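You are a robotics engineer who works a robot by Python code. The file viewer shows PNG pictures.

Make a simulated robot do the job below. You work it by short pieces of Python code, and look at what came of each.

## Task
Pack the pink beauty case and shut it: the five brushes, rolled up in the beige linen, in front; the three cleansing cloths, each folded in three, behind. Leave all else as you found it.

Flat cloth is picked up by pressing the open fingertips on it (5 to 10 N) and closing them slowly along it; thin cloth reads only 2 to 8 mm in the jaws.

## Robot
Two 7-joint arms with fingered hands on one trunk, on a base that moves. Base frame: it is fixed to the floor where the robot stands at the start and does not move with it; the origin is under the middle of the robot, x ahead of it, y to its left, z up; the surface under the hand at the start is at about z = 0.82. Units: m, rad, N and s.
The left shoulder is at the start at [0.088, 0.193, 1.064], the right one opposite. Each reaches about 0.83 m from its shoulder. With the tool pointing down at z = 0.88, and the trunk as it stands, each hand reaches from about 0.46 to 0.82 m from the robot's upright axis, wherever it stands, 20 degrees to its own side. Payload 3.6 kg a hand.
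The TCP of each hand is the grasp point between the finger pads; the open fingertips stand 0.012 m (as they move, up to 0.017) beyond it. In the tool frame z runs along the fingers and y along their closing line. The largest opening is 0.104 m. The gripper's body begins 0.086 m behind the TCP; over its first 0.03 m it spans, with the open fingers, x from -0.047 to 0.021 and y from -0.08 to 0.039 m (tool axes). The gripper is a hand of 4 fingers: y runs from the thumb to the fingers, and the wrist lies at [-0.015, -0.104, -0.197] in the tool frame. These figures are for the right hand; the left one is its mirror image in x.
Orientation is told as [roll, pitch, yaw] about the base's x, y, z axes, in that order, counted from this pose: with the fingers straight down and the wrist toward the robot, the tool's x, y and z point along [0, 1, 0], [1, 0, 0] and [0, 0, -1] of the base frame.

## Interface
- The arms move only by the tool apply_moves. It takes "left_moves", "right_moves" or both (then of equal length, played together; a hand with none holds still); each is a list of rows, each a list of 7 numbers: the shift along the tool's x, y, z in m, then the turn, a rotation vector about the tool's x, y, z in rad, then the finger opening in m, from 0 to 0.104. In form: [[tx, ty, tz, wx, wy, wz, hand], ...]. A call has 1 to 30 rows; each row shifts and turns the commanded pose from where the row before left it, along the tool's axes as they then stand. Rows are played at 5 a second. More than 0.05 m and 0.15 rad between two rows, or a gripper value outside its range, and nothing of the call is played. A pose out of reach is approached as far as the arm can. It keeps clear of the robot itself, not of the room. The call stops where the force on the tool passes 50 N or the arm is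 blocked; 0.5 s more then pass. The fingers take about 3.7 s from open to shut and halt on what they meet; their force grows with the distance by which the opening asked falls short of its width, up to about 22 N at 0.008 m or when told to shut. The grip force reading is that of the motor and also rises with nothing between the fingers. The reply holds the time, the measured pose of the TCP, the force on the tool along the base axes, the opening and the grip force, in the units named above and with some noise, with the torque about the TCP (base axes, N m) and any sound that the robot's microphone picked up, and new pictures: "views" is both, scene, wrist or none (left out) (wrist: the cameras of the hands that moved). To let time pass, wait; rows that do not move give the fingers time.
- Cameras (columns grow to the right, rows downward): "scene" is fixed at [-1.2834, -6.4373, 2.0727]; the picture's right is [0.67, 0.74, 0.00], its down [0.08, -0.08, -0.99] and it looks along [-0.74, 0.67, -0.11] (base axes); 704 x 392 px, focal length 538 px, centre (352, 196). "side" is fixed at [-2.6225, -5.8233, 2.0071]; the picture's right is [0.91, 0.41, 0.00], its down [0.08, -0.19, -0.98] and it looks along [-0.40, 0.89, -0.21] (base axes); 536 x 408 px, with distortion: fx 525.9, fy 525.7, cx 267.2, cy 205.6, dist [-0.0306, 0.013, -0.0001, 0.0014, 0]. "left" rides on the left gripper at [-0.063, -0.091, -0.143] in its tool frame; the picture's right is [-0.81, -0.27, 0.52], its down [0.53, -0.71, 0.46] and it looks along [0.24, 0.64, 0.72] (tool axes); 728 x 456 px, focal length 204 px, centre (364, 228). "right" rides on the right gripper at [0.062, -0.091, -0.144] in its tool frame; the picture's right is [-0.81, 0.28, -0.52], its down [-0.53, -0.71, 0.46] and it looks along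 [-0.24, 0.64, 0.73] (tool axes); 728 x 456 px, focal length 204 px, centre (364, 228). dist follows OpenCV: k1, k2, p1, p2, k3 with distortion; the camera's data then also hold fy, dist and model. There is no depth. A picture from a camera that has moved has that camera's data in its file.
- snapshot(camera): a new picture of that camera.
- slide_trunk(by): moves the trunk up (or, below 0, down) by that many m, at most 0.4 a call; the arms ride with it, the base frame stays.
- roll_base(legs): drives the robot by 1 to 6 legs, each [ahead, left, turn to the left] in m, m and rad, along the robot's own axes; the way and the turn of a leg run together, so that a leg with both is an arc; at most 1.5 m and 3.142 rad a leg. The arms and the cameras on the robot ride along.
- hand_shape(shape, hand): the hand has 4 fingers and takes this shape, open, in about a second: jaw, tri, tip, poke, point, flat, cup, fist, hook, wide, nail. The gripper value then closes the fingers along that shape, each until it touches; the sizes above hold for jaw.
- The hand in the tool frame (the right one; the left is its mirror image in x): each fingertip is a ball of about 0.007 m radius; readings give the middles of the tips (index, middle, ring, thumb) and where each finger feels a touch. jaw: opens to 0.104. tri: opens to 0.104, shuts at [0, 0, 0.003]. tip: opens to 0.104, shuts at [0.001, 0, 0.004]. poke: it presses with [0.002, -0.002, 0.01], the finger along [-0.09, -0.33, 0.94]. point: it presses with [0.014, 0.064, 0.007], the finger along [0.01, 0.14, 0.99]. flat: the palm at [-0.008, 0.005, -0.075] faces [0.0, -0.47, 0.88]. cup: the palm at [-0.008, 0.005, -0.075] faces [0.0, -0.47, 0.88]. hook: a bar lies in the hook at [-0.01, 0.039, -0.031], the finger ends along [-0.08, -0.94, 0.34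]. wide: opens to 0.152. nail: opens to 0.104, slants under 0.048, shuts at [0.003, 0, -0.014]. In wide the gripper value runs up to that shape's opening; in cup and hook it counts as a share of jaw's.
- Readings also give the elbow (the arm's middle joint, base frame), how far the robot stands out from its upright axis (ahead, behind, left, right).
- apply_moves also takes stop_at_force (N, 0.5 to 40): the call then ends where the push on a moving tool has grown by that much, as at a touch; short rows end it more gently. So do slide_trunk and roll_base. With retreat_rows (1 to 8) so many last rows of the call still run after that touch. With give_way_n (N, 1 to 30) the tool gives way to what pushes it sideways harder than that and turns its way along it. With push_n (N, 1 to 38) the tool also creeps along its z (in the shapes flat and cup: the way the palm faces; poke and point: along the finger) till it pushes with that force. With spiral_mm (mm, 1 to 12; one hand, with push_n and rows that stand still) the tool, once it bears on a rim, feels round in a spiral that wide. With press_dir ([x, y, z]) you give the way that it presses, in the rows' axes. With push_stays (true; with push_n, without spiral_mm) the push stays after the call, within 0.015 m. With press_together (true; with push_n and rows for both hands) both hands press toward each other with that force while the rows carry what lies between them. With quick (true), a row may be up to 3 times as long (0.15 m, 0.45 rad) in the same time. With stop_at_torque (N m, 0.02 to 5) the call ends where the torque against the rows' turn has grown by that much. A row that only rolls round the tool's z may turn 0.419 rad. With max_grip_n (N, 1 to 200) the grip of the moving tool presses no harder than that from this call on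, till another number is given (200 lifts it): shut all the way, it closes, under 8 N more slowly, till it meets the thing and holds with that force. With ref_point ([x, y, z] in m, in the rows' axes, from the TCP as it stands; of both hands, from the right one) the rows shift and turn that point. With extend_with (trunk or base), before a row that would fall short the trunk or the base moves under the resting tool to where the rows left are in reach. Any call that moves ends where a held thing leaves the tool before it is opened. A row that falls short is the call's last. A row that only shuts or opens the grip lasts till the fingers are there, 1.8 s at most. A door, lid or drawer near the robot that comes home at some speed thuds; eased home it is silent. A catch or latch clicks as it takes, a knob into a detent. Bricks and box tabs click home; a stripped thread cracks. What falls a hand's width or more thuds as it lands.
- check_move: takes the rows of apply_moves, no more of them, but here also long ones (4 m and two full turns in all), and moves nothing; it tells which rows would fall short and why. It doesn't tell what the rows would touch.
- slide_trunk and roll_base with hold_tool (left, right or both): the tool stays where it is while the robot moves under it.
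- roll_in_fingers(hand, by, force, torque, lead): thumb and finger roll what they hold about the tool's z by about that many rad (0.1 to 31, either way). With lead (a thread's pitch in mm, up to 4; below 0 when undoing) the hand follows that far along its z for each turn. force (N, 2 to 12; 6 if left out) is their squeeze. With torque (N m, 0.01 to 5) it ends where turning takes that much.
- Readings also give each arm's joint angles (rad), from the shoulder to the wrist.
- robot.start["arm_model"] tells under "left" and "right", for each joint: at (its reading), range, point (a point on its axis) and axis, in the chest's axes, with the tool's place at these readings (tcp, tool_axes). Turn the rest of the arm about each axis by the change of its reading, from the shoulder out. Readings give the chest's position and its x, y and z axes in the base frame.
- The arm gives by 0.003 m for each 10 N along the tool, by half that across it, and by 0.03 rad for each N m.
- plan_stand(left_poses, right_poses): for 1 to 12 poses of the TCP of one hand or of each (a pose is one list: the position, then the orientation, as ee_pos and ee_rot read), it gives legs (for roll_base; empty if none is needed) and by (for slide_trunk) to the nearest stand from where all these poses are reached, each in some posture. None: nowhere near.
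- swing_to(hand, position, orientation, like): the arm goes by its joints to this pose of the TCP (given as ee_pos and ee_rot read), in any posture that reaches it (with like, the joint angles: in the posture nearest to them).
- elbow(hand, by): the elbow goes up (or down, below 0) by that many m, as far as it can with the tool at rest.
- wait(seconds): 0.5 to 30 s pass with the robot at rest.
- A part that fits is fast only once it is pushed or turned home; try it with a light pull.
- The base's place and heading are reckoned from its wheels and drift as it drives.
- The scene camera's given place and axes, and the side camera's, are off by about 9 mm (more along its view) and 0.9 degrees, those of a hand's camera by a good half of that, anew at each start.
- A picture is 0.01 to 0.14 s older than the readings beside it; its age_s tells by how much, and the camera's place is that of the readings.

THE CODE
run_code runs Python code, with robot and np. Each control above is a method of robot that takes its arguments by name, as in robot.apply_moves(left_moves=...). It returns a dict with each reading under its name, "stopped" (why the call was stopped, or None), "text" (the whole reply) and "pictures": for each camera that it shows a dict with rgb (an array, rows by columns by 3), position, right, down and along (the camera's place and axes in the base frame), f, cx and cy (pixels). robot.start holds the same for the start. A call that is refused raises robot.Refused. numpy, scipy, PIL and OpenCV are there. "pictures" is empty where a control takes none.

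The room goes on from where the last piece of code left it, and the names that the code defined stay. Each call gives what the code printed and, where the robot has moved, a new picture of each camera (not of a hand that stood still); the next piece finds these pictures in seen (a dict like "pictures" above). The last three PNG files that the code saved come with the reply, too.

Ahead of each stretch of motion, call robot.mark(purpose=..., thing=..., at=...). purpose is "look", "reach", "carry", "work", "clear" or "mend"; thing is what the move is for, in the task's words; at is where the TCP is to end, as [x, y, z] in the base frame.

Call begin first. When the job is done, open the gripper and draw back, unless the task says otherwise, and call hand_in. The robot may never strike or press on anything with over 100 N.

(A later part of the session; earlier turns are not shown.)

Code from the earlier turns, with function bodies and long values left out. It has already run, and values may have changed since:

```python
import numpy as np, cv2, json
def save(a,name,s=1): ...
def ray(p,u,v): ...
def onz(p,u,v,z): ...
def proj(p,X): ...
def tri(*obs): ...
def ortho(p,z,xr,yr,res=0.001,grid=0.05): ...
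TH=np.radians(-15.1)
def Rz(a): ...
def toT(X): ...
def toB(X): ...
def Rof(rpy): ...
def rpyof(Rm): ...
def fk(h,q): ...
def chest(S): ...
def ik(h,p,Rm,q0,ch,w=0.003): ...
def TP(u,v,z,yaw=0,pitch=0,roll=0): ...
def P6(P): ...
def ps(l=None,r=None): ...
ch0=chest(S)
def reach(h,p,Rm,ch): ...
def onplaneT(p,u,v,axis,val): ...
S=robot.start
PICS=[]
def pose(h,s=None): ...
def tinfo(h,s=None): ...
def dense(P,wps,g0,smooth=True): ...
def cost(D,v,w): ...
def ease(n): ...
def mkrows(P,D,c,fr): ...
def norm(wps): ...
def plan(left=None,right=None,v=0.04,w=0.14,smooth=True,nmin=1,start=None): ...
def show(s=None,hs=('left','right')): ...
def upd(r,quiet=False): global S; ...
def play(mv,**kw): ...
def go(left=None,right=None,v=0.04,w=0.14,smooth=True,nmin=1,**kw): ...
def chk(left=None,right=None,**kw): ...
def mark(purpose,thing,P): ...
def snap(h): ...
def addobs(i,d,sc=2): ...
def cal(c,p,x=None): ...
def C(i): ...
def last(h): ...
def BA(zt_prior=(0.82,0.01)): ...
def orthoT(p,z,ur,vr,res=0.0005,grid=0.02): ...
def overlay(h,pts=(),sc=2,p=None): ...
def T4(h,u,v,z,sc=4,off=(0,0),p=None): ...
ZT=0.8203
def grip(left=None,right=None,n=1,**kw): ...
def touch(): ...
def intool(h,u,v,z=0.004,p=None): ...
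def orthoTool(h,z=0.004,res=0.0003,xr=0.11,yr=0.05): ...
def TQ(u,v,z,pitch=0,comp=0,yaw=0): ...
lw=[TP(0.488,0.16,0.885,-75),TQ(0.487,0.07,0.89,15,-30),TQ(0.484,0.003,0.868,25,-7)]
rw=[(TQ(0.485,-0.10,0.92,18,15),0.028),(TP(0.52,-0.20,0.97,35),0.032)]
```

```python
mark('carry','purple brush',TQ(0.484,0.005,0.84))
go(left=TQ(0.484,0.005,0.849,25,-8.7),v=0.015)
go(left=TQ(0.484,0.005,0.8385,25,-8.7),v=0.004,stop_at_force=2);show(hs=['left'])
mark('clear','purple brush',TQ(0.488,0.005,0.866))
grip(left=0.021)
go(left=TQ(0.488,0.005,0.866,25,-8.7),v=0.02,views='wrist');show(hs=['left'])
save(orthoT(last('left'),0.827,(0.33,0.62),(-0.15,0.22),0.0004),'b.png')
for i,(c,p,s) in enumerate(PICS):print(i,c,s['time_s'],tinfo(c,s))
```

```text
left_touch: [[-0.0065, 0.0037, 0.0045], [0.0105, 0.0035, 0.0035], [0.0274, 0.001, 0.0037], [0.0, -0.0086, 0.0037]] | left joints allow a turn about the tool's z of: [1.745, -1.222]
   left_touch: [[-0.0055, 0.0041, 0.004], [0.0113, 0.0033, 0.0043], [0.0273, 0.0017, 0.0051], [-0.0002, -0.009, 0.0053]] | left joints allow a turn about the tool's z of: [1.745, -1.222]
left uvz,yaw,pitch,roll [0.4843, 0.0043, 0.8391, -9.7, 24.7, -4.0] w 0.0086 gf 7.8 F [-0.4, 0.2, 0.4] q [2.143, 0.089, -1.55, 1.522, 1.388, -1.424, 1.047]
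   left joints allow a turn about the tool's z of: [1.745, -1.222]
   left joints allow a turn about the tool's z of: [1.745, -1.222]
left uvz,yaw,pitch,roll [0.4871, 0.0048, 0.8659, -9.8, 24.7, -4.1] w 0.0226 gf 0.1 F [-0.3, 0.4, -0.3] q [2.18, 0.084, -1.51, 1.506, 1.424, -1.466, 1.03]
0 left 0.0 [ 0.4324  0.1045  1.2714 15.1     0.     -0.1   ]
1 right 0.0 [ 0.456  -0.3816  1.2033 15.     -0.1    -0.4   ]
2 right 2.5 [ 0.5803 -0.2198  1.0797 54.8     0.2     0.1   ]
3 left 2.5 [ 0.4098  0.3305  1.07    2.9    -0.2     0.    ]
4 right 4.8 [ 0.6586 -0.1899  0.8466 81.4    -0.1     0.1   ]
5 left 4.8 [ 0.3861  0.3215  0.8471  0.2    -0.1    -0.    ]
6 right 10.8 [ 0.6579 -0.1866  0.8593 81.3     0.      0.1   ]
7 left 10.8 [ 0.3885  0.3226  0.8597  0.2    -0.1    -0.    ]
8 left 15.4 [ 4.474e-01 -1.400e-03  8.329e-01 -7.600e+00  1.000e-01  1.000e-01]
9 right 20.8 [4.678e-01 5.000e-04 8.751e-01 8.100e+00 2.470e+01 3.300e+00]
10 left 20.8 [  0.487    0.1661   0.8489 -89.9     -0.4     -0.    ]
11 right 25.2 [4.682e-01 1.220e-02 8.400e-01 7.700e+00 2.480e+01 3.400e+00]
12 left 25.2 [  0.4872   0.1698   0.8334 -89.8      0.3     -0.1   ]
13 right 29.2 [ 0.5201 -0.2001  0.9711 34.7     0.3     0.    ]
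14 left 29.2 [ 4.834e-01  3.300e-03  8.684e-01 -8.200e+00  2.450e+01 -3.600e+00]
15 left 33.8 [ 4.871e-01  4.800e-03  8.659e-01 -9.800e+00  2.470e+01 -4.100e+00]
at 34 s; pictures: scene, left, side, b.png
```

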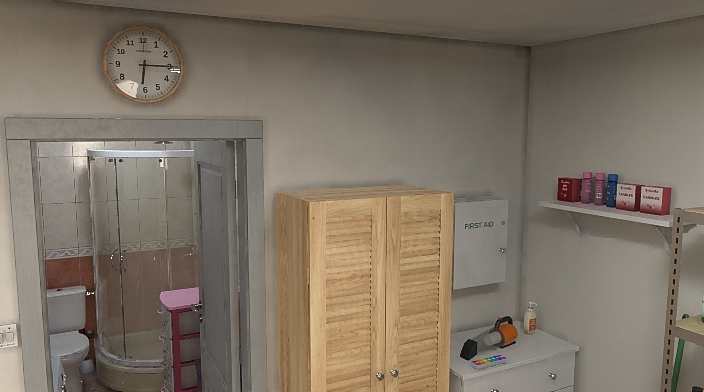

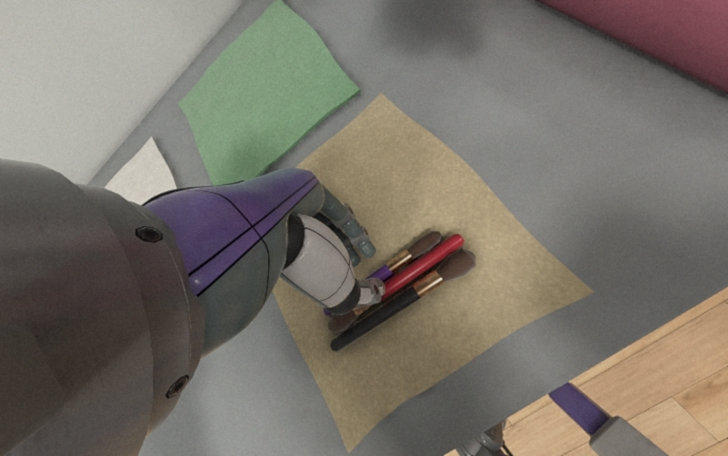

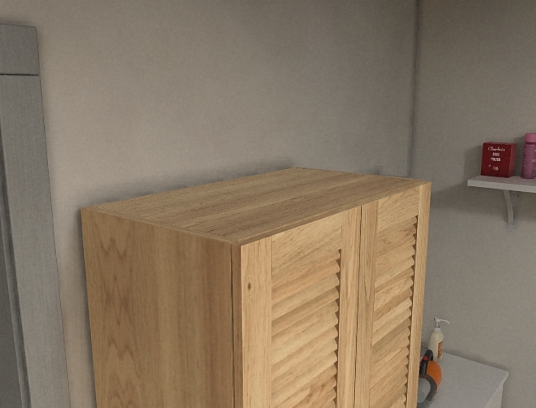

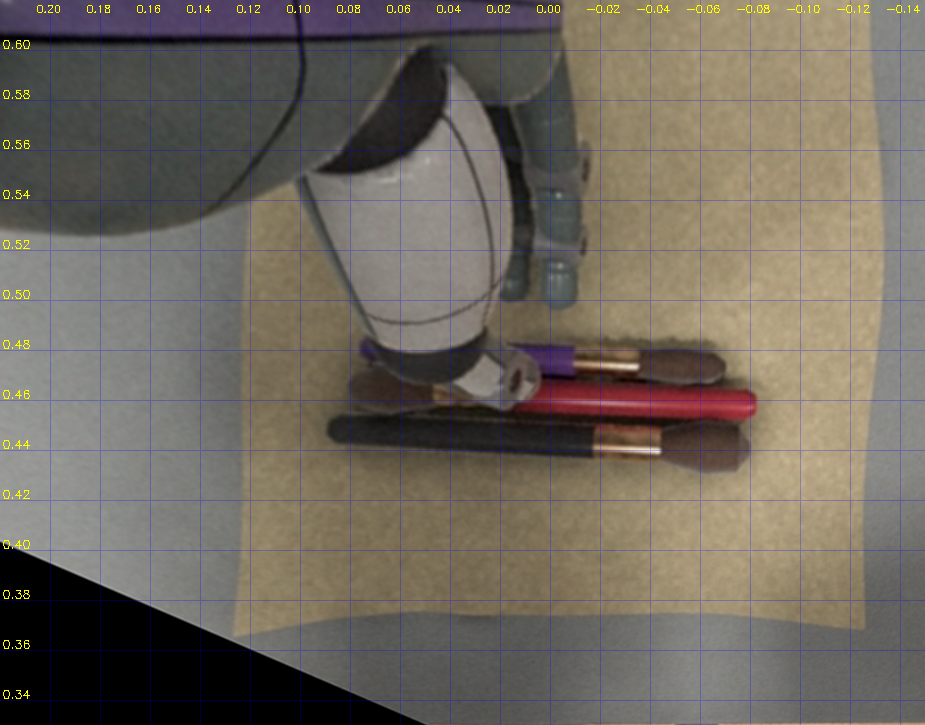

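```python
np.set_printoptions(suppress=True,linewidth=160)
addobs(4,dict(lfr=(347,218),lfl=(374,116),gnl=(391,125),wfr=(470,167),wnl=(395,70)),1)
addobs(5,dict(lnl=(622,177),lfl=(427,74),gnl=(414,68),gfl=(376,42),wnr=(383,96),wfr=(351,68)),1)
addobs(9,dict(lfl=(344,88),lnl=(155,275),lnr=(384,410),gnl=(359,69),gfr=(540,103),wnr=(318,35)),1)
addobs(10,dict(lnl=(484,185),lnr=(386,101),lfl=(264,317),wnr=(240,392)),1)
addobs(13,dict(lnl=(57,113),lnr=(134,310),lfr=(347,229),gnl=(300,122),gnr=(353,216),gfl=(377,130),wfr=(362,110)),1)
addobs(14,dict(lnl=(344,444),lnr=(587,293),lfr=(382,94),gnr=(363,90),gfl=(185,100),wfr=(158,132)),1)
FE=BA((ZT-0.0005,0.0005));print({k:v[:2].tolist() for k,v in FE.items()})
p=C(2)
for n,(a,b) in dict(teal_tip=(588,157),teal_end=(667,190),white_end=(543,113),white_tip=(626,150)).items():print(n,T4('right',a,b,0.826,2,p=p))
save(orthoT(C(2),0.826,(0.35,1.0),(0.2,0.72),0.0007,0.05),'a.png')
def chest_at(ub,vb,hd=0,ch=None):
    "chest pose for a base at table (ub,vb), heading hd deg from the table's"
    cp,cR=ch or ch0;Rb=Rz(TH+np.radians(hd));return toB([ub,vb,0])+Rb@(cp+[0.0013,-0.0012,0]),Rb@cR
qL=np.array([1.899,0.578,-1.267,1.529,1.852,-1.326,-0.958]);qR=np.array([-0.703,2.159,0.963,1.105,2.545,-1.087,-1.375])
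for ub,vb in((0.10,0.5),(0.13,0.45),(0.13,0.55),(0.13,0.62),(0.16,0.55)):
    ch=chest_at(ub,vb)
    a=ik('left',*TP(0.68,0.615,0.833,-90),qL,ch);b=ik('right',*TP(0.745,0.535,0.833,90),qR,ch);b2=ik('right',*TP(0.745,0.535,0.833,90,0,-12),qR,ch)
    print(ub,vb,a[0].round(2),round(a[1],4),b[0].round(2),round(b[1],4),b2[0].round(2),round(b2[1],4))
```

```text
rms 1.1153031642942697 
L [-0.0018 -0.001   0.0026  0.0032 -0.0027 -0.0068] 
R [ 0.0058  0.0021 -0.0024  0.0008 -0.0034  0.0121] zt 0.8193 sd [0.0007 0.0007 0.0008 0.0014 0.0016 0.0016 0.0009 0.0008 0.0009 0.0018 0.0013 0.0015 0.0007]
{'gfl': [0.939, 0.1224], 'gfr': [0.924, -0.1263], 'gnl': [0.6859, 0.1371], 'gnr': [0.6735, -0.1106], 'lfl': [0.6482, 0.1333], 'lfr': [0.6449, -0.1277], 'lnl': [0.3639, 0.1367], 'lnr': [0.3667, -0.1245], 'tfl': [1.0092, 0.6812], 'tnl': [0.324, 0.6778], 'wfl': [0.9358, 0.4565], 'wfr': [0.9328, 0.204], 'wnl': [0.6774, 0.4506], 'wnr': [0.68, 0.2012]}
teal_tip [0.6762 0.5356 0.826 ]
teal_end [0.8275 0.5364 0.826 ]
white_end [0.6091 0.6135 0.826 ]
white_tip [0.7574 0.6156 0.826 ]
0.1 0.5 [ 1.91  0.67 -1.23  1.33  1.86 -1.31 -0.99] 0.0 [-1.07  2.55  1.57  1.47  1.94 -0.75 -0.85] 0.0821 [-1.08  2.55  1.57  1.53  1.75 -0.68 -0.82] 0.0637
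0.13 0.45 [ 1.87  0.84 -1.21  1.48  1.9  -1.32 -1.02] 0.0 [-1.09  2.55  1.57  1.61  1.83 -0.67 -0.69] 0.0952 [-1.1   2.55  1.57  1.67  1.6  -0.61 -0.63] 0.0799
0.13 0.55 [ 1.9   0.65 -1.26  1.51  1.8  -1.23 -0.81] 0.0 [-1.05  2.55  1.57  1.41  1.99 -0.92 -0.91] 0.0417 [-1.05  2.55  1.57  1.49  1.82 -0.83 -0.87] 0.0213
0.13 0.62 [ 1.92  0.49 -1.29  1.46  1.73 -1.19 -0.69] 0.0 [-1.03  2.55  1.56  1.23  2.09 -1.11 -1.08] 0.0134 [-0.76  2.55  1.11  1.38  2.35 -0.76 -1.23] 0.0001
0.16 0.55 [ 1.88  0.72 -1.26  1.66  1.77 -1.2  -0.72] 0.0 [-1.04  2.55  1.57  1.46  1.97 -0.95 -0.84] 0.0262 [-1.04  2.55  1.56  1.55  1.79 -0.87 -0.79] 0.0067
at 34 s; pictures: a.png
```

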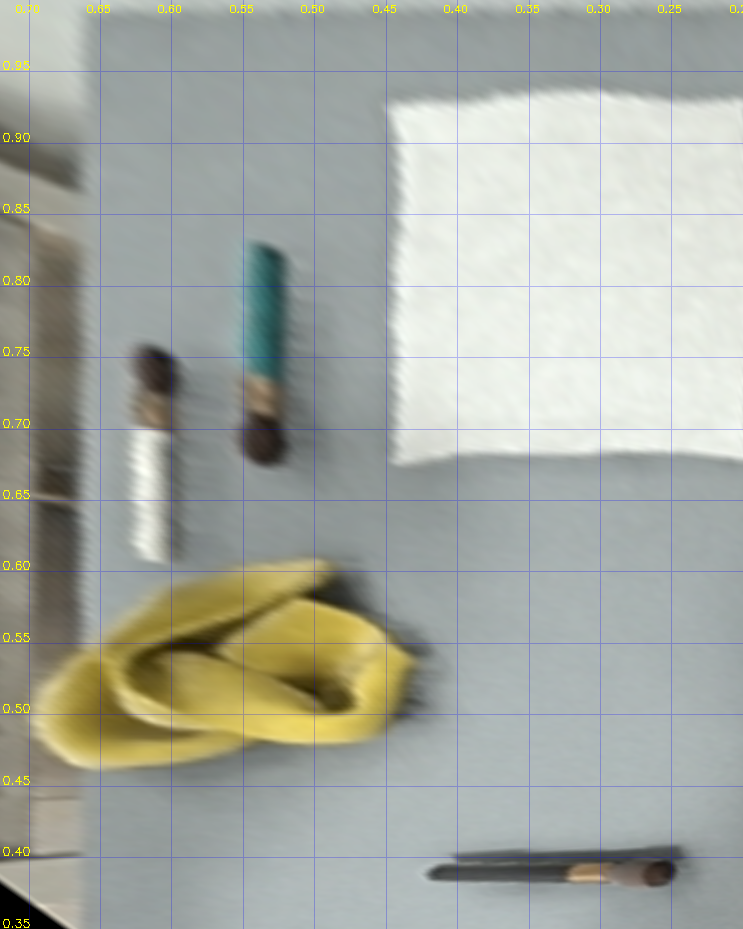

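```python
print(fk('left',qL)[0],fk('right',qL)[0],rpyof(ch0[1]@fk('left',qL)[1]),rpyof(ch0[1]@fk('right',qL)[1]))
save(PICS[2][1]['rgb'][0:120,180:380],'a.png',6);save(PICS[6][1]['rgb'][0:130,320:520],'b.png',6)
save(np.hstack([PICS[0][1]['rgb'][300:456,130:330],PICS[3][1]['rgb'][300:456,130:330]]),'c.png',4)
```

```text
[0.50316362 0.03724907 0.05135199] [ 0.50318654 -0.03719497  0.05138704] [-0.00430101  0.00450242 -1.82961609] [0.0043862  0.00438142 1.82960322]
at 34 s; pictures: a.png, b.png, c.png
```

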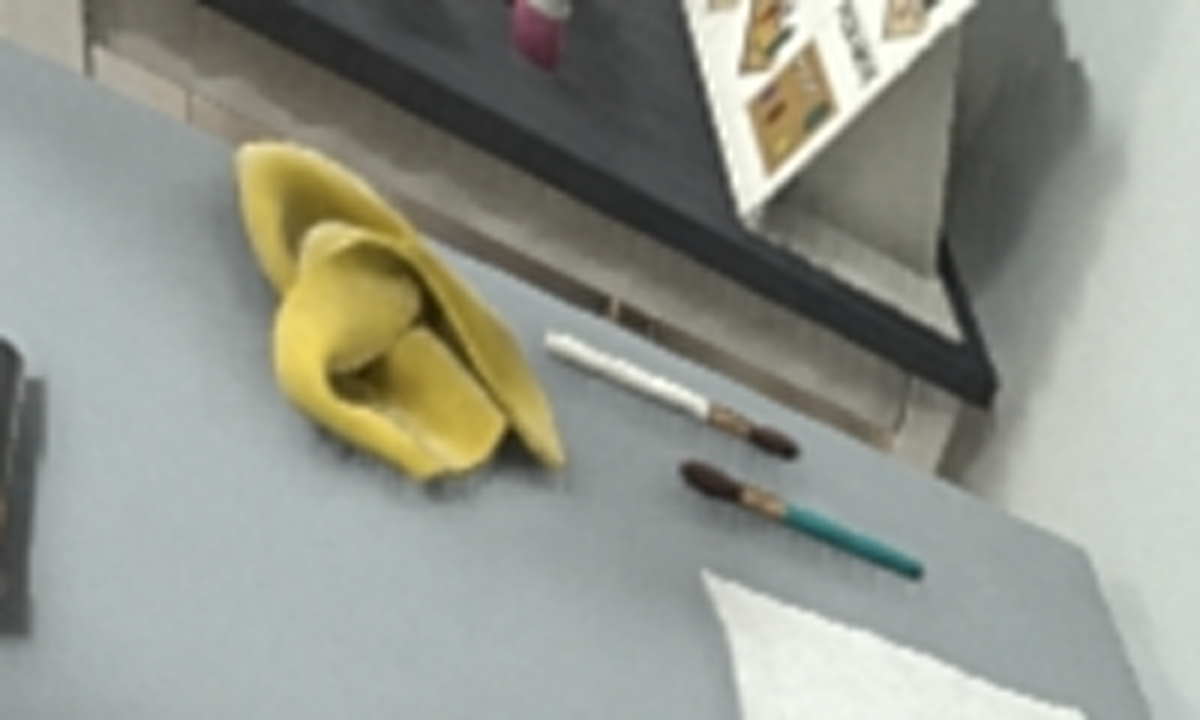

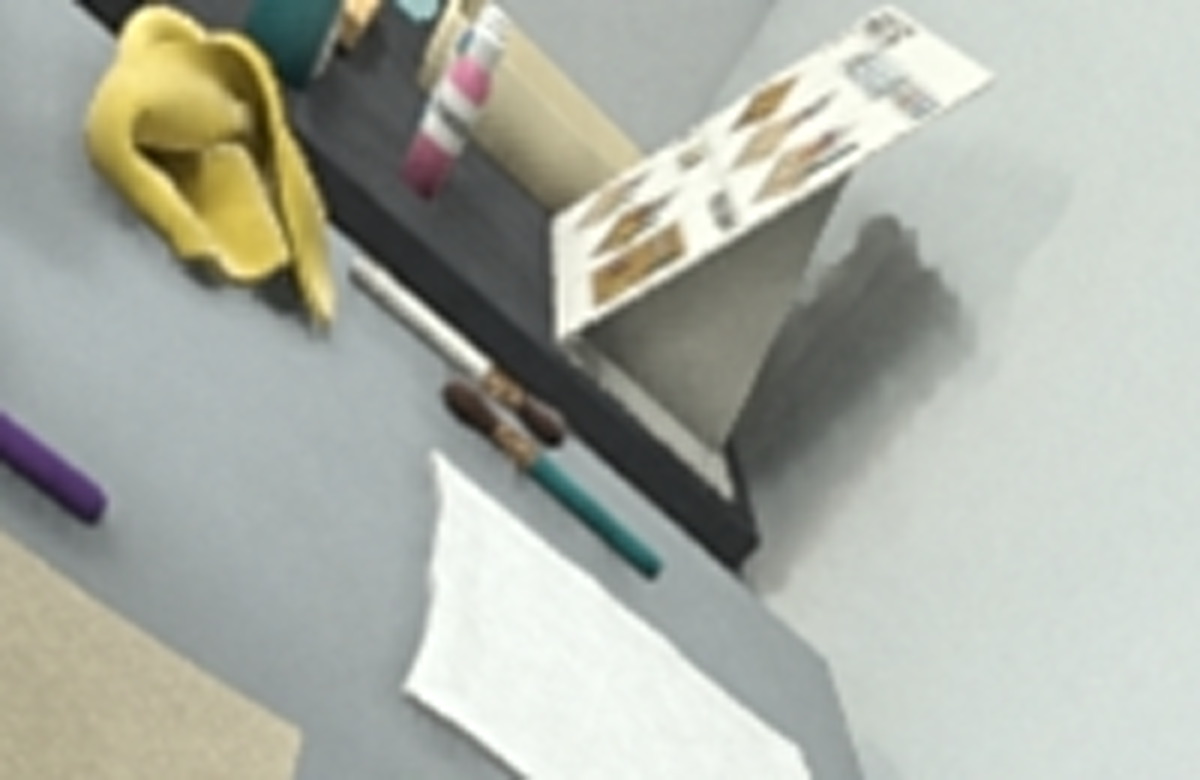

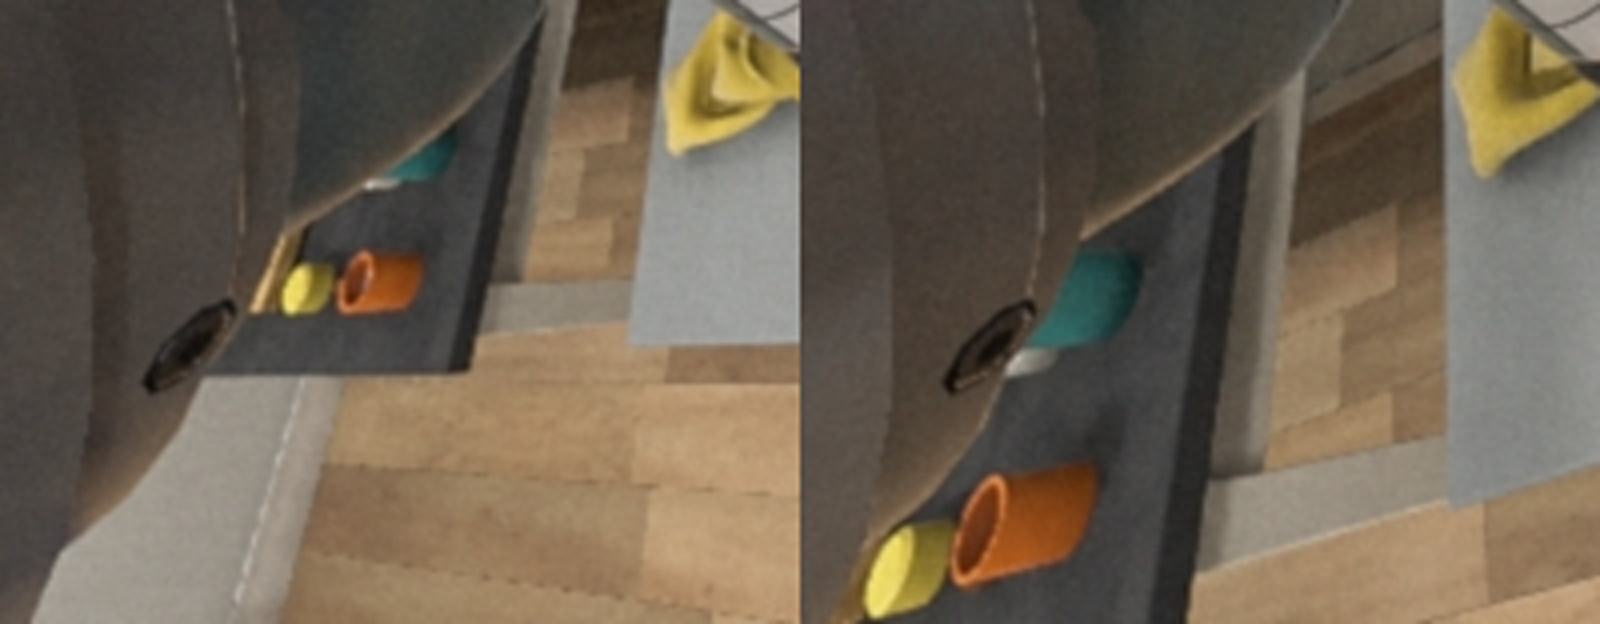

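```python
def triT(*obs):
    X,e=tri(*[(C(i),u,v) for i,u,v in obs]);return toT(X).round(4),np.round(e,4)
print('card base',triT((2,180+745/6,220/6),(6,320+560/6,335/6)))
print('side far corner',triT((2,180+995/6,380/6),(6,320+757/6,540/6)))
print('tube base',triT((2,180+540/6,65/6),(6,320+422/6,192/6)))
print('tube top',onplaneT(C(6),320+490/6,10/6,1,1.05),'card top',onplaneT(C(6),320+995/6,75/6,1,0.93))
print('cup top',triT((0,130+355/4,300+283/4),(3,130+(978-800)/4,300+530/4)))
print('yellow top',triT((2,180+325/6,232/6),(6,320+205/6,35/6)),triT((2,180+255/6,148/6),(6,320+155/6,10/6)))
for ub,vb,hd in((0.10,0.40,0),(0.13,0.40,0),(0.13,0.3,0),(0.13,0.45,0),(0.15,0.35,0),(0.15,0.35,-15)):
    ch=chest_at(ub,vb,hd)
    a=ik('left',*TP(0.68,0.615,0.833,-90),qL,ch);b=ik('right',*TP(0.745,0.535,0.833,90),qL,ch)
    el=toT(ch[0]+ch[1]@fk('left',a[0])[2][3])
    print(ub,vb,hd,a[0].round(2),round(a[1],4),el.round(2),b[0].round(2),round(b[1],4))
```

```text
card base (array([0.774 , 0.9568, 0.8068]), array([0.0019, 0.0019]))
side far corner (array([0.9999, 0.9519, 0.7936]), array([0.0015, 0.0015]))
tube base (array([0.6378, 1.0503, 0.7995]), array([0., 0.]))
tube top [0.62161423 1.05       0.90221204] card top [0.91231032 0.93       1.05919592]
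cup top (array([0.3775, 1.0369, 0.859 ]), array([0.0004, 0.0004]))
yellow top (array([0.502 , 0.5274, 0.8694]), array([0.0037, 0.0037])) (array([0.4706, 0.6153, 0.8502]), array([0.0002, 0.0002]))
0.1 0.4 0 [ 1.89  0.81 -1.19  1.24  1.93 -1.43 -1.21] 0.0 [0.42 0.8  1.01] [ 2.08 -0.28 -1.28  0.22  1.83 -1.24 -1.19] 0.0077
0.13 0.4 0 [ 1.86  0.91 -1.19  1.42  1.94 -1.38 -1.14] 0.0 [0.42 0.82 1.01] [ 2.03 -0.08 -1.32  0.67  1.78 -1.2  -0.93] 0.0002
0.13 0.3 0 [ 1.86  0.99 -1.16  1.2   2.   -1.53 -1.4 ] 0.0001 [0.41 0.74 1.02] [ 2.1  -0.38 -1.53  0.33  2.   -1.05 -1.  ] 0.0205
0.13 0.45 0 [ 1.87  0.84 -1.21  1.48  1.9  -1.32 -1.02] 0.0 [0.44 0.86 1.  ] [ 2.    0.09 -1.31  0.87  1.77 -1.21 -0.9 ] 0.0001
0.15 0.35 0 [ 1.84  1.03 -1.17  1.44  1.99 -1.42 -1.23] 0.0 [0.42 0.8  1.01] [ 2.03 -0.2  -1.34  0.62  1.76 -1.16 -0.87] 0.0002
0.15 0.35 -15 [ 1.81  1.49 -1.28  1.6   2.16 -1.29 -1.31] 0.0001 [0.42 0.8  1.05] [ 2.08 -0.38 -1.57  0.69  1.96 -0.93 -0.9 ] 0.042
at 34 s; pictures: none, as the robot has not moved
```

```python
def basepose():
    x,y,h=S['robot x, y, heading'];t=toT([x,y,0]);return t[0],t[1],np.degrees(h-TH)
def leg_to(ub,vb,hd=0):
    x,y,h=S['robot x, y, heading'];t=toB([ub,vb,0]);d=Rz(-h)@(t-[x,y,0]);th=TH+np.radians(hd)-h
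    V=np.eye(2) if abs(th)<1e-4 else np.array([[np.sin(th)/th,-(1-np.cos(th))/th],[(1-np.cos(th))/th,np.sin(th)/th]])
    a=np.linalg.solve(V,d[:2]);return [float(a[0]),float(a[1]),float(th)]
def drive(ub,vb,hd=0,**kw):
    r=upd(robot.roll_base(legs=[leg_to(ub,vb,hd)],**kw));print('base',np.round(basepose(),4));return r
def BP(x,y,z,yaw=0,pitch=0,roll=0):
    bx,by,h=S['robot x, y, heading']
    return np.array([bx,by,0])+Rz(h)@[x,y,z], Rz(h)@Rof(np.radians([roll,pitch,yaw]))
mark('reach','white brush and teal brush',TP(0.68,0.615,0.95))
go(left=[(TQ(0.485,0.06,0.915,15,-25),0.028),(BP(0.52,0.15,0.95,-88),0.032)]);show(hs=['left'])
Pr=BP(0.55,-0.13,0.96,88)
q,e=ik('right',*Pr,qL,chest(S));print(q.round(2),e)
upd(robot.swing_to(hand='right',position=P6(Pr)[:3],orientation=P6(Pr)[3:],like=[float(x) for x in q]));show()
drive(0.14,0.47,0);show();print(S['text'])
```

```text
left joints allow a turn about the tool's z of: [2.094, -3.84]
left uvz,yaw,pitch,roll [0.4611, 0.281, 0.9512, -72.7, 0.1, 0.0] w 0.0335 gf 0.0 F [-0.2, -0.3, 0.2] q [2.03, 0.867, -1.098, 1.632, 1.944, -1.468, -0.742]
[ 2.1   0.75 -1.16  1.48  1.95 -1.47 -0.78] 1.233412398830991e-05
Traceback (most recent call last):
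  File "code21", line 17, in <module>
    upd(robot.swing_to(hand='right',position=P6(Pr)[:3],orientation=P6(Pr)[3:],like=[float(x) for x in q]));show()
        ~~~~~~~~~~~~~~^^^^^^^^^^^^^^^^^^^^^^^^^^^^^^^^^^^^^^^^^^^^^^^^^^^^^^^^^^^^^^^^^^^^^^^^^^^^^^^^^^^^
Refused: it found no way there; nothing moved
at 36 s; pictures: scene, left, side
```

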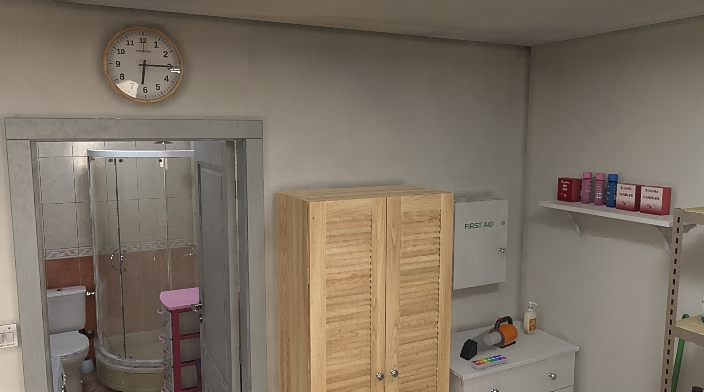

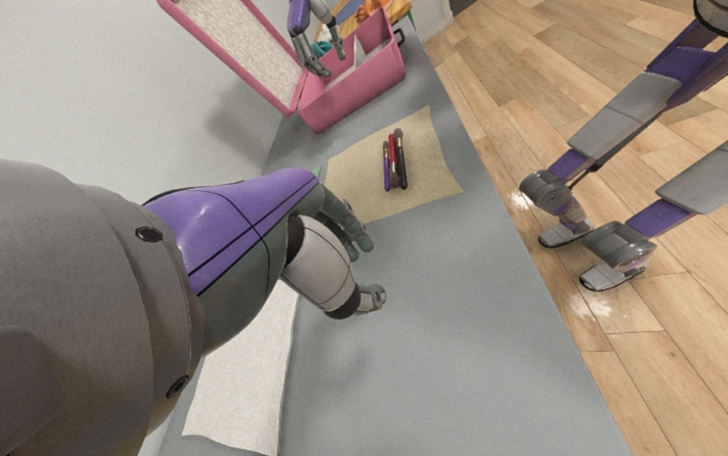

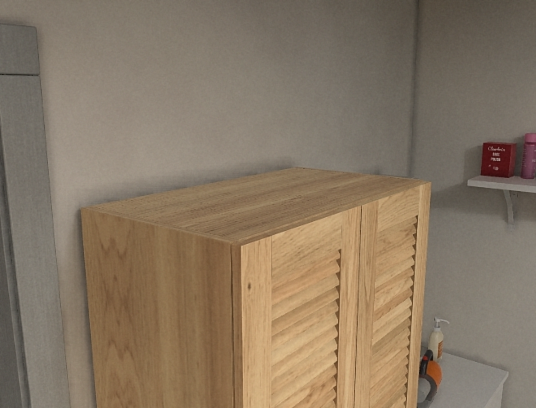

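```python
q0=np.array(S['right_joint angles']);cp,cR=chest(S)
def path_dev(h,qa,qb):
    pts=np.array([cp+cR@fk(h,qa+(qb-qa)*t)[0] for t in np.linspace(0,1,11)]);return toT(pts).round(3)
print(q0);print(path_dev('right',q0,q))
r=chk(right=Pr)
for q1 in(0.5,1.0,1.5,1.8,2.0):
    qq=q0.copy();qq[0]=q1;qq[2]=q0[2]-(q1-q0[0]);print(q1,toT(cp+cR@fk('right',qq)[0]).round(3))
print(S['text'])
```

```text
[-0.028  1.571  0.995  2.126  1.618 -1.257  0.244]
[[ 0.52  -0.2    0.971]
 [ 0.523 -0.223  0.959]
 [ 0.527 -0.23   0.943]
 [ 0.532 -0.221  0.927]
 [ 0.538 -0.198  0.914]
 [ 0.546 -0.163  0.907]
 [ 0.552 -0.122  0.907]
 [ 0.556 -0.079  0.914]
 [ 0.558 -0.038  0.926]
 [ 0.56  -0.005  0.941]
 [ 0.563  0.019  0.96 ]]
11 rows: every row is in reach
right fingertips at the last pose, as now bent (base frame): [[0.543, -0.105, 0.956], [0.56, -0.107, 0.956], [0.577, -0.106, 0.96], [0.548, -0.152, 0.957]]
0.5 [ 0.52  -0.2    0.971]
1.0 [ 0.52  -0.2    0.971]
1.5 [ 0.52  -0.2    0.971]
1.8 [ 0.52  -0.2    0.971]
2.0 [ 0.52  -0.2    0.971]
time_s: 36.4
left_ee_pos: [0.5184, 0.1512, 0.9512]
left_ee_rot: [0.0, 0.002, -1.532]
left_wrist_force: [-0.3, -0.2, 0.2]
left_moment: [0.06, -0.05, 0.0]
left_gripper_width: 0.0335
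left_grasp_force: 0.0
left_shape: jaw
left_fingertips: [[-0.0064, 0.0233, 0.004], [0.0112, 0.0225, 0.0034], [0.0286, 0.0228, 0.0], [0.0003, -0.0238, 0.0014]]
left_joint angles: [2.03, 0.867, -1.098, 1.632, 1.944, -1.468, -0.742]
left_elbow: [0.309, 0.414, 1.047]
right_ee_pos: [0.45, -0.3287, 0.9711]
right_ee_rot: [0.0, 0.005, 0.342]
right_wrist_force: [0.2, 0.0, 0.3]
right_moment: [-0.01, 0.04, 0.01]
right_gripper_width: 0.0296
right_grasp_force: 0.1
right_shape: jaw
right_fingertips: [[0.0059, 0.0229, 0.004], [-0.0107, 0.0221, 0.0042], [-0.0274, 0.0225, -0.0008], [-0.0007, -0.0235, 0.0026]]
right_joint angles: [-0.028, 1.571, 0.995, 2.126, 1.618, -1.257, 0.244]
right_elbow: [0.115, -0.505, 1.076]
left joints allow a turn about the tool's z of: [2.094, -3.84]
trunk travel left (down, up): [-0.294, 0.242]
robot x, y, heading: [-0.0013, 0.0012, 0.0]
stands out: [0.58, 0.28, 0.49, 0.57]
chest position: [0.0709, -0.0, 1.0769]
chest axes: [[0.8241, -0.0001, -0.5665], [0.0, 1.0, -0.0001], [0.5665, 0.0, 0.8241]]
at 36 s; pictures: scene, side
```

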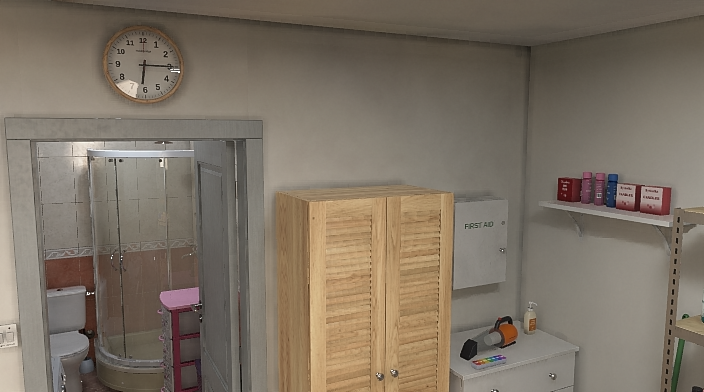

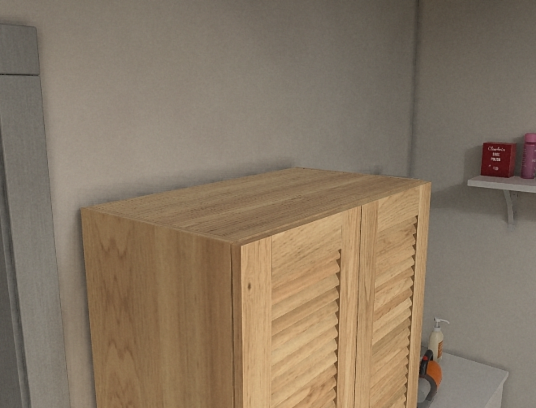

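```python
Pr=BP(0.55,-0.20,0.96,80)
q,e=ik('right',*Pr,np.array([1.8,0.95,-1.0,1.6,1.9,-1.4,-0.6]),chest(S));print(q.round(2),e,path_dev('right',q0,q)[:,2].min())
upd(robot.swing_to(hand='right',position=P6(Pr)[:3],orientation=P6(Pr)[3:],like=[float(x) for x in q]));show()
drive(0.14,0.47,0);show();print(S['text'])
pl=snap('left');pr=snap('right')
save(orthoT(last('left'),0.826,(0.4,0.95),(0.3,0.72),0.0006,0.02),'a.png');save(orthoT(last('right'),0.826,(0.4,0.95),(0.3,0.72),0.0006,0.02),'b.png')
```

```text
[ 1.98  0.87 -0.97  1.49  1.87 -1.55 -0.75] 2.5409365684466818e-05 0.914
left uvz,yaw,pitch,roll [0.4615, 0.2805, 0.951, -72.7, 0.1, -0.1] w 0.0335 gf 0.0 F [-0.1, 0.2, 0.3] q [2.046, 0.867, -1.114, 1.63, 1.953, -1.464, -0.742]
right uvz,yaw,pitch,roll [0.5814, -0.0488, 0.9605, 95.0, -0.1, 0.1] w 0.0296 gf 0.1 F [0.1, 0.0, 0.1] q [1.983, 0.873, -0.965, 1.494, 1.868, -1.553, -0.744]
STOPPED: stopped in leg 1: the robot was blocked (the scanner: something stands in the base's way); the commanded pose is now the measured one
   stops so far: 1 | stopped in leg 1: the robot was blocked (the scanner: something stands in the base's way); the commanded pose is now the measured one
base [ 0.1349  0.4629 -0.7136]
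left uvz,yaw,pitch,roll [0.6562, 0.6073, 0.9511, -88.5, 0.1, -0.1] w 0.0335 gf 0.1 F [-0.3, 0.6, 0.0] q [2.046, 0.867, -1.114, 1.628, 1.955, -1.464, -0.742]
right uvz,yaw,pitch,roll [0.6816, 0.2574, 0.9602, 79.1, -0.1, 0.1] w 0.0296 gf 0.0 F [0.3, 0.2, -0.2] q [1.983, 0.871, -0.965, 1.494, 1.868, -1.553, -0.744]
time_s: 49.0
left_ee_pos: [0.7917, 0.4154, 0.9511]
left_ee_rot: [-0.002, 0.002, -1.808]
left_wrist_force: [-0.1, 0.6, 0.0]
left_moment: [-0.06, -0.02, 0.02]
left_gripper_width: 0.0335
left_grasp_force: 0.1
left_shape: jaw
left_fingertips: [[-0.0064, 0.0233, 0.004], [0.0112, 0.0225, 0.0034], [0.0286, 0.0228, 0.0], [0.0003, -0.0238, 0.0014]]
left_joint angles: [2.046, 0.867, -1.114, 1.628, 1.955, -1.464, -0.742]
left_elbow: [0.662, 0.725, 1.048]
right_ee_pos: [0.7251, 0.071, 0.9602]
right_ee_rot: [0.002, -0.002, 1.117]
right_wrist_force: [0.3, 0.1, -0.2]
right_moment: [0.0, 0.03, 0.02]
right_gripper_width: 0.0296
right_grasp_force: 0.0
right_shape: jaw
right_fingertips: [[0.0059, 0.0229, 0.004], [-0.0107, 0.0221, 0.0042], [-0.0274, 0.0225, -0.0008], [-0.0007, -0.0235, 0.0026]]
right_joint angles: [1.983, 0.871, -0.965, 1.494, 1.868, -1.553, -0.744]
right_elbow: [0.432, -0.072, 1.038]
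trunk travel left (down, up): [-0.293, 0.243]
robot x, y, heading: [0.2508, 0.4118, -0.276]
stands out: [0.6, 0.28, 0.49, 0.49]
chest position: [0.32, 0.3924, 1.0754]
chest axes: [[0.7919, -0.2247, -0.5678], [0.273, 0.962, 0.0], [0.5462, -0.155, 0.8232]]
stops so far: 1
stopped in leg 1: the robot was blocked (the scanner: something stands in the base's way); the commanded pose is now the measured one
at 49 s; pictures: scene, right, left, side, a.png, b.png
```

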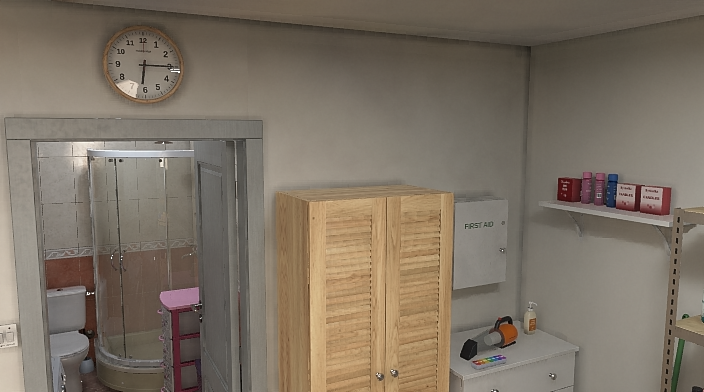

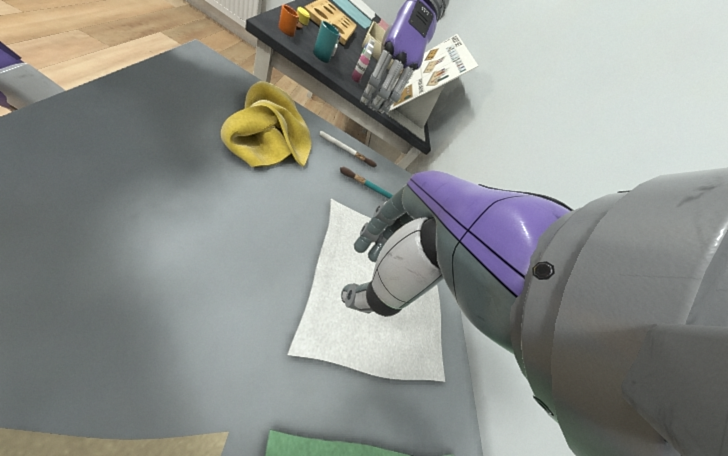

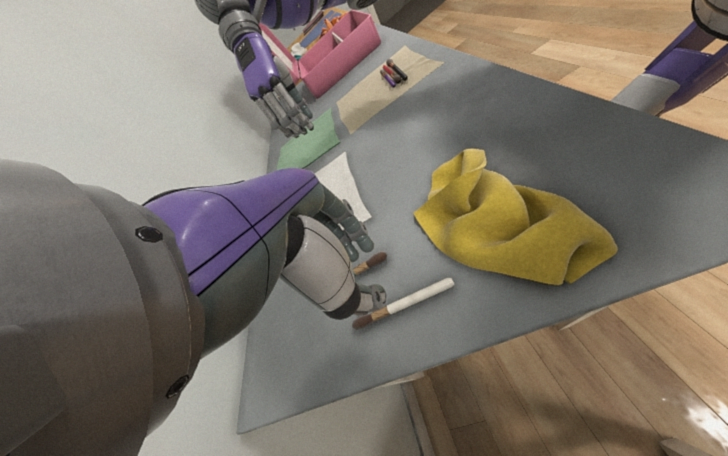

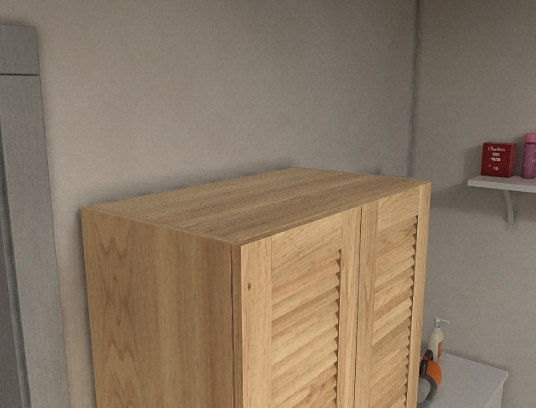

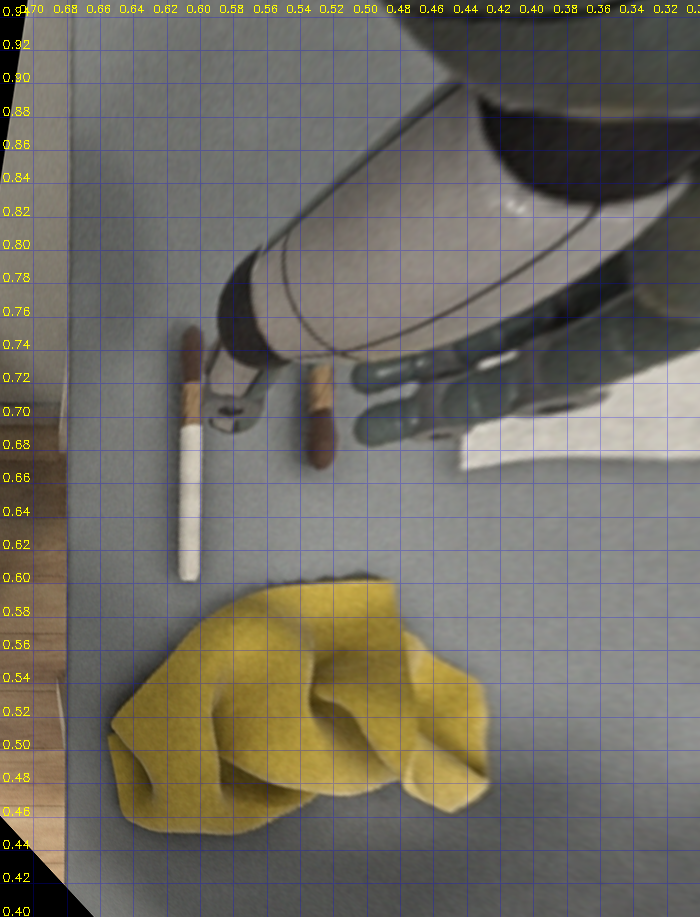

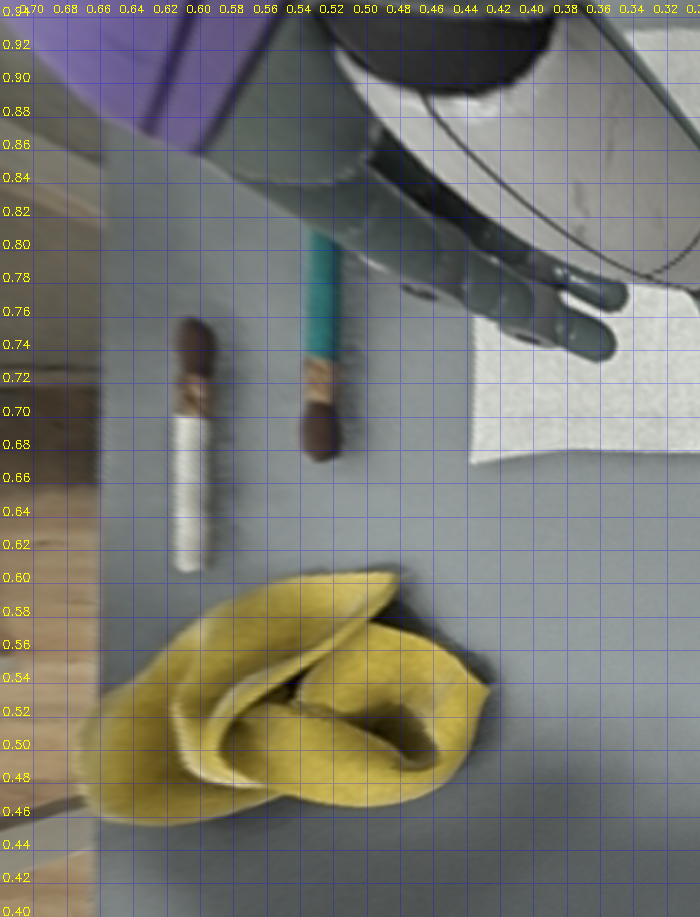

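```python
lw=[TP(0.672,0.606,0.89,-90),(TP(0.674,0.606,0.843,-90),0.03)]
rw=[TP(0.71,0.36,0.93,86)]
chk(lw,rw);chk(right=[TP(0.735,0.5,0.89,90),TP(0.742,0.527,0.833,90)])
mark('reach','white brush',TP(0.674,0.606,0.833))
go(lw,rw,v=0.035)
go(left=[(TP(0.674,0.606,0.8328,-90),0.028)],v=0.004,stop_at_force=3)
grip(left=0,max_grip_n=8,views='wrist');show();touch()
```

```text
5 rows: every row is in reach
left fingertips at the last pose, as now bent (base frame): [[0.797, 0.389, 0.839], [0.813, 0.385, 0.839], [0.83, 0.38, 0.843], [0.815, 0.433, 0.841]]
right fingertips at the last pose, as now bent (base frame): [[0.781, 0.186, 0.926], [0.797, 0.18, 0.926], [0.813, 0.175, 0.93], [0.771, 0.14, 0.927]]
10 rows: every row is in reach
right fingertips at the last pose, as now bent (base frame): [[0.854, 0.339, 0.829], [0.87, 0.334, 0.829], [0.887, 0.33, 0.833], [0.847, 0.292, 0.83]]
   left joints allow a turn about the tool's z of: [2.269, -3.491] | right joints allow a turn about the tool's z of: [3.84, -1.047] | stops so far: 1
   left joints allow a turn about the tool's z of: [2.269, -3.491] | stops so far: 1
   left_touch: [[-0.006, 0.0036, 0.0041], [0.0105, 0.0019, 0.0044], [0.0276, 0.0021, 0.0031], [-0.0006, -0.0085, 0.0028]] | left joints allow a turn about the tool's z of: [2.269, -3.491] | stops so far: 1
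left uvz,yaw,pitch,roll [0.6735, 0.6062, 0.8331, -89.9, 0.2, -0.3] w 0.0066 gf 8.4 F [-0.5, 0.5, 1.1] q [1.843, 0.841, -1.182, 1.559, 1.859, -1.304, -0.93]
right uvz,yaw,pitch,roll [0.7095, 0.3596, 0.9298, 85.9, 0.3, -0.1] w 0.0296 gf 0.1 F [0.3, 0.2, 0.2] q [1.981, 0.6, -1.023, 1.379, 1.768, -1.501, -0.754]
left touch [[-0.006, 0.0036, 0.0041], [0.0105, 0.0019, 0.0044], [0.0276, 0.0021, 0.0031], [-0.0006, -0.0085, 0.0028]] tips [[-0.006, 0.0083, 0.004], [0.0112, 0.0084, 0.0034], [0.0271, 0.0063, -0.0004], [-0.0001, -0.0144, 0.0033]]
right touch None tips [[0.0059, 0.0229, 0.004], [-0.0107, 0.0221, 0.0042], [-0.0274, 0.0225, -0.0008], [-0.0007, -0.0235, 0.0026]]
at 54 s; pictures: scene, right, left, side
```

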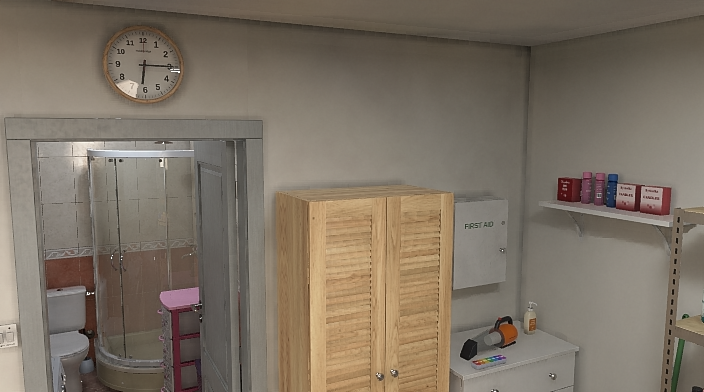

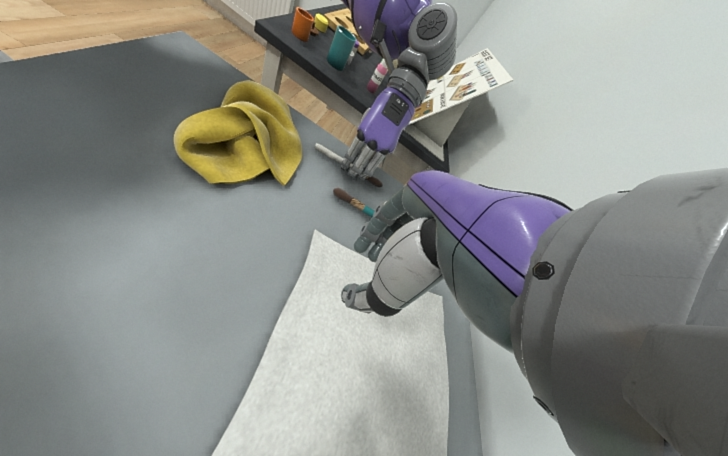

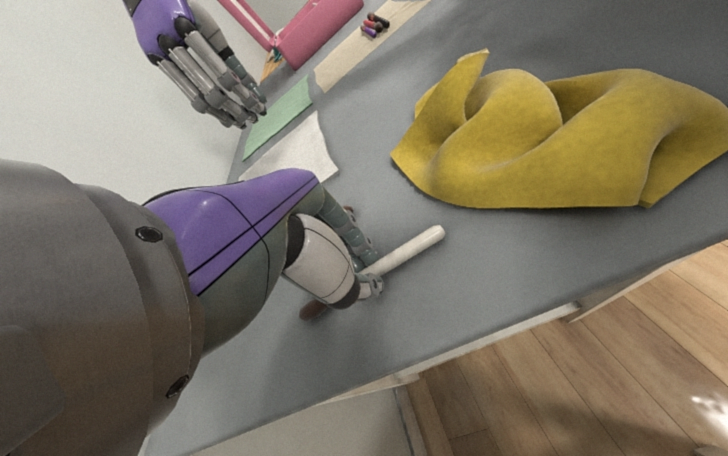

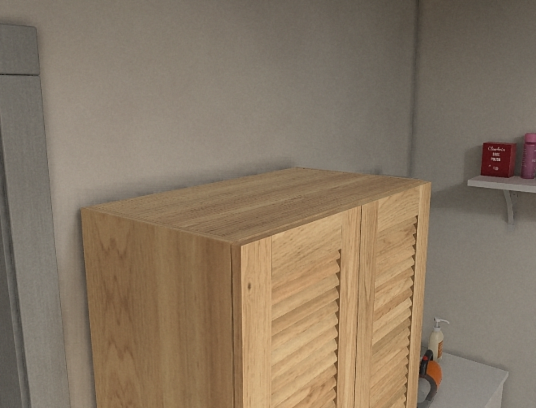

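```python
lw=[TP(0.674,0.61,0.88,-88),TP(0.665,0.70,0.93,-40)]
rw=[TP(0.735,0.49,0.90,90),TP(0.743,0.526,0.865,90),(TP(0.744,0.527,0.845,90),0.03)]
chk(lw,rw)
mark('reach','teal brush',TP(0.744,0.527,0.833))
go(lw,rw,v=0.035,views='wrist');show()
save(orthoT(last('right'),0.826,(0.62,0.88),(0.42,0.66),0.0004,0.02),'b.png');save(orthoTool('left'),'c.png')
```

```text
9 rows: every row is in reach
left fingertips at the last pose, as now bent (base frame): [[0.824, 0.493, 0.926], [0.838, 0.503, 0.926], [0.851, 0.513, 0.93], [0.816, 0.515, 0.927]]
right fingertips at the last pose, as now bent (base frame): [[0.856, 0.34, 0.842], [0.872, 0.334, 0.842], [0.889, 0.331, 0.846], [0.85, 0.293, 0.843]]
   left_touch: [[-0.0075, 0.003, 0.0037], [0.011, 0.0027, 0.0038], [0.0273, 0.0022, 0.0034], [-0.0003, -0.0098, 0.0047]] | left joints allow a turn about the tool's z of: [2.793, -3.142] | right joints allow a turn about the tool's z of: [2.793, -0.349] | stops so far: 1
left uvz,yaw,pitch,roll [0.6647, 0.7003, 0.9294, -40.0, -0.3, -0.1] w 0.0062 gf 7.9 F [-0.6, 0.3, -0.1] q [1.979, 1.216, -1.133, 1.913, 1.595, -1.182, 0.0]
right uvz,yaw,pitch,roll [0.7442, 0.5283, 0.8459, 89.9, -0.4, 0.0] w 0.0289 gf 0.0 F [0.1, -0.3, 0.0] q [1.948, 0.127, -1.157, 0.951, 1.648, -1.304, -0.866]
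at 56 s; pictures: scene, right, left, side, b.png, c.png
```

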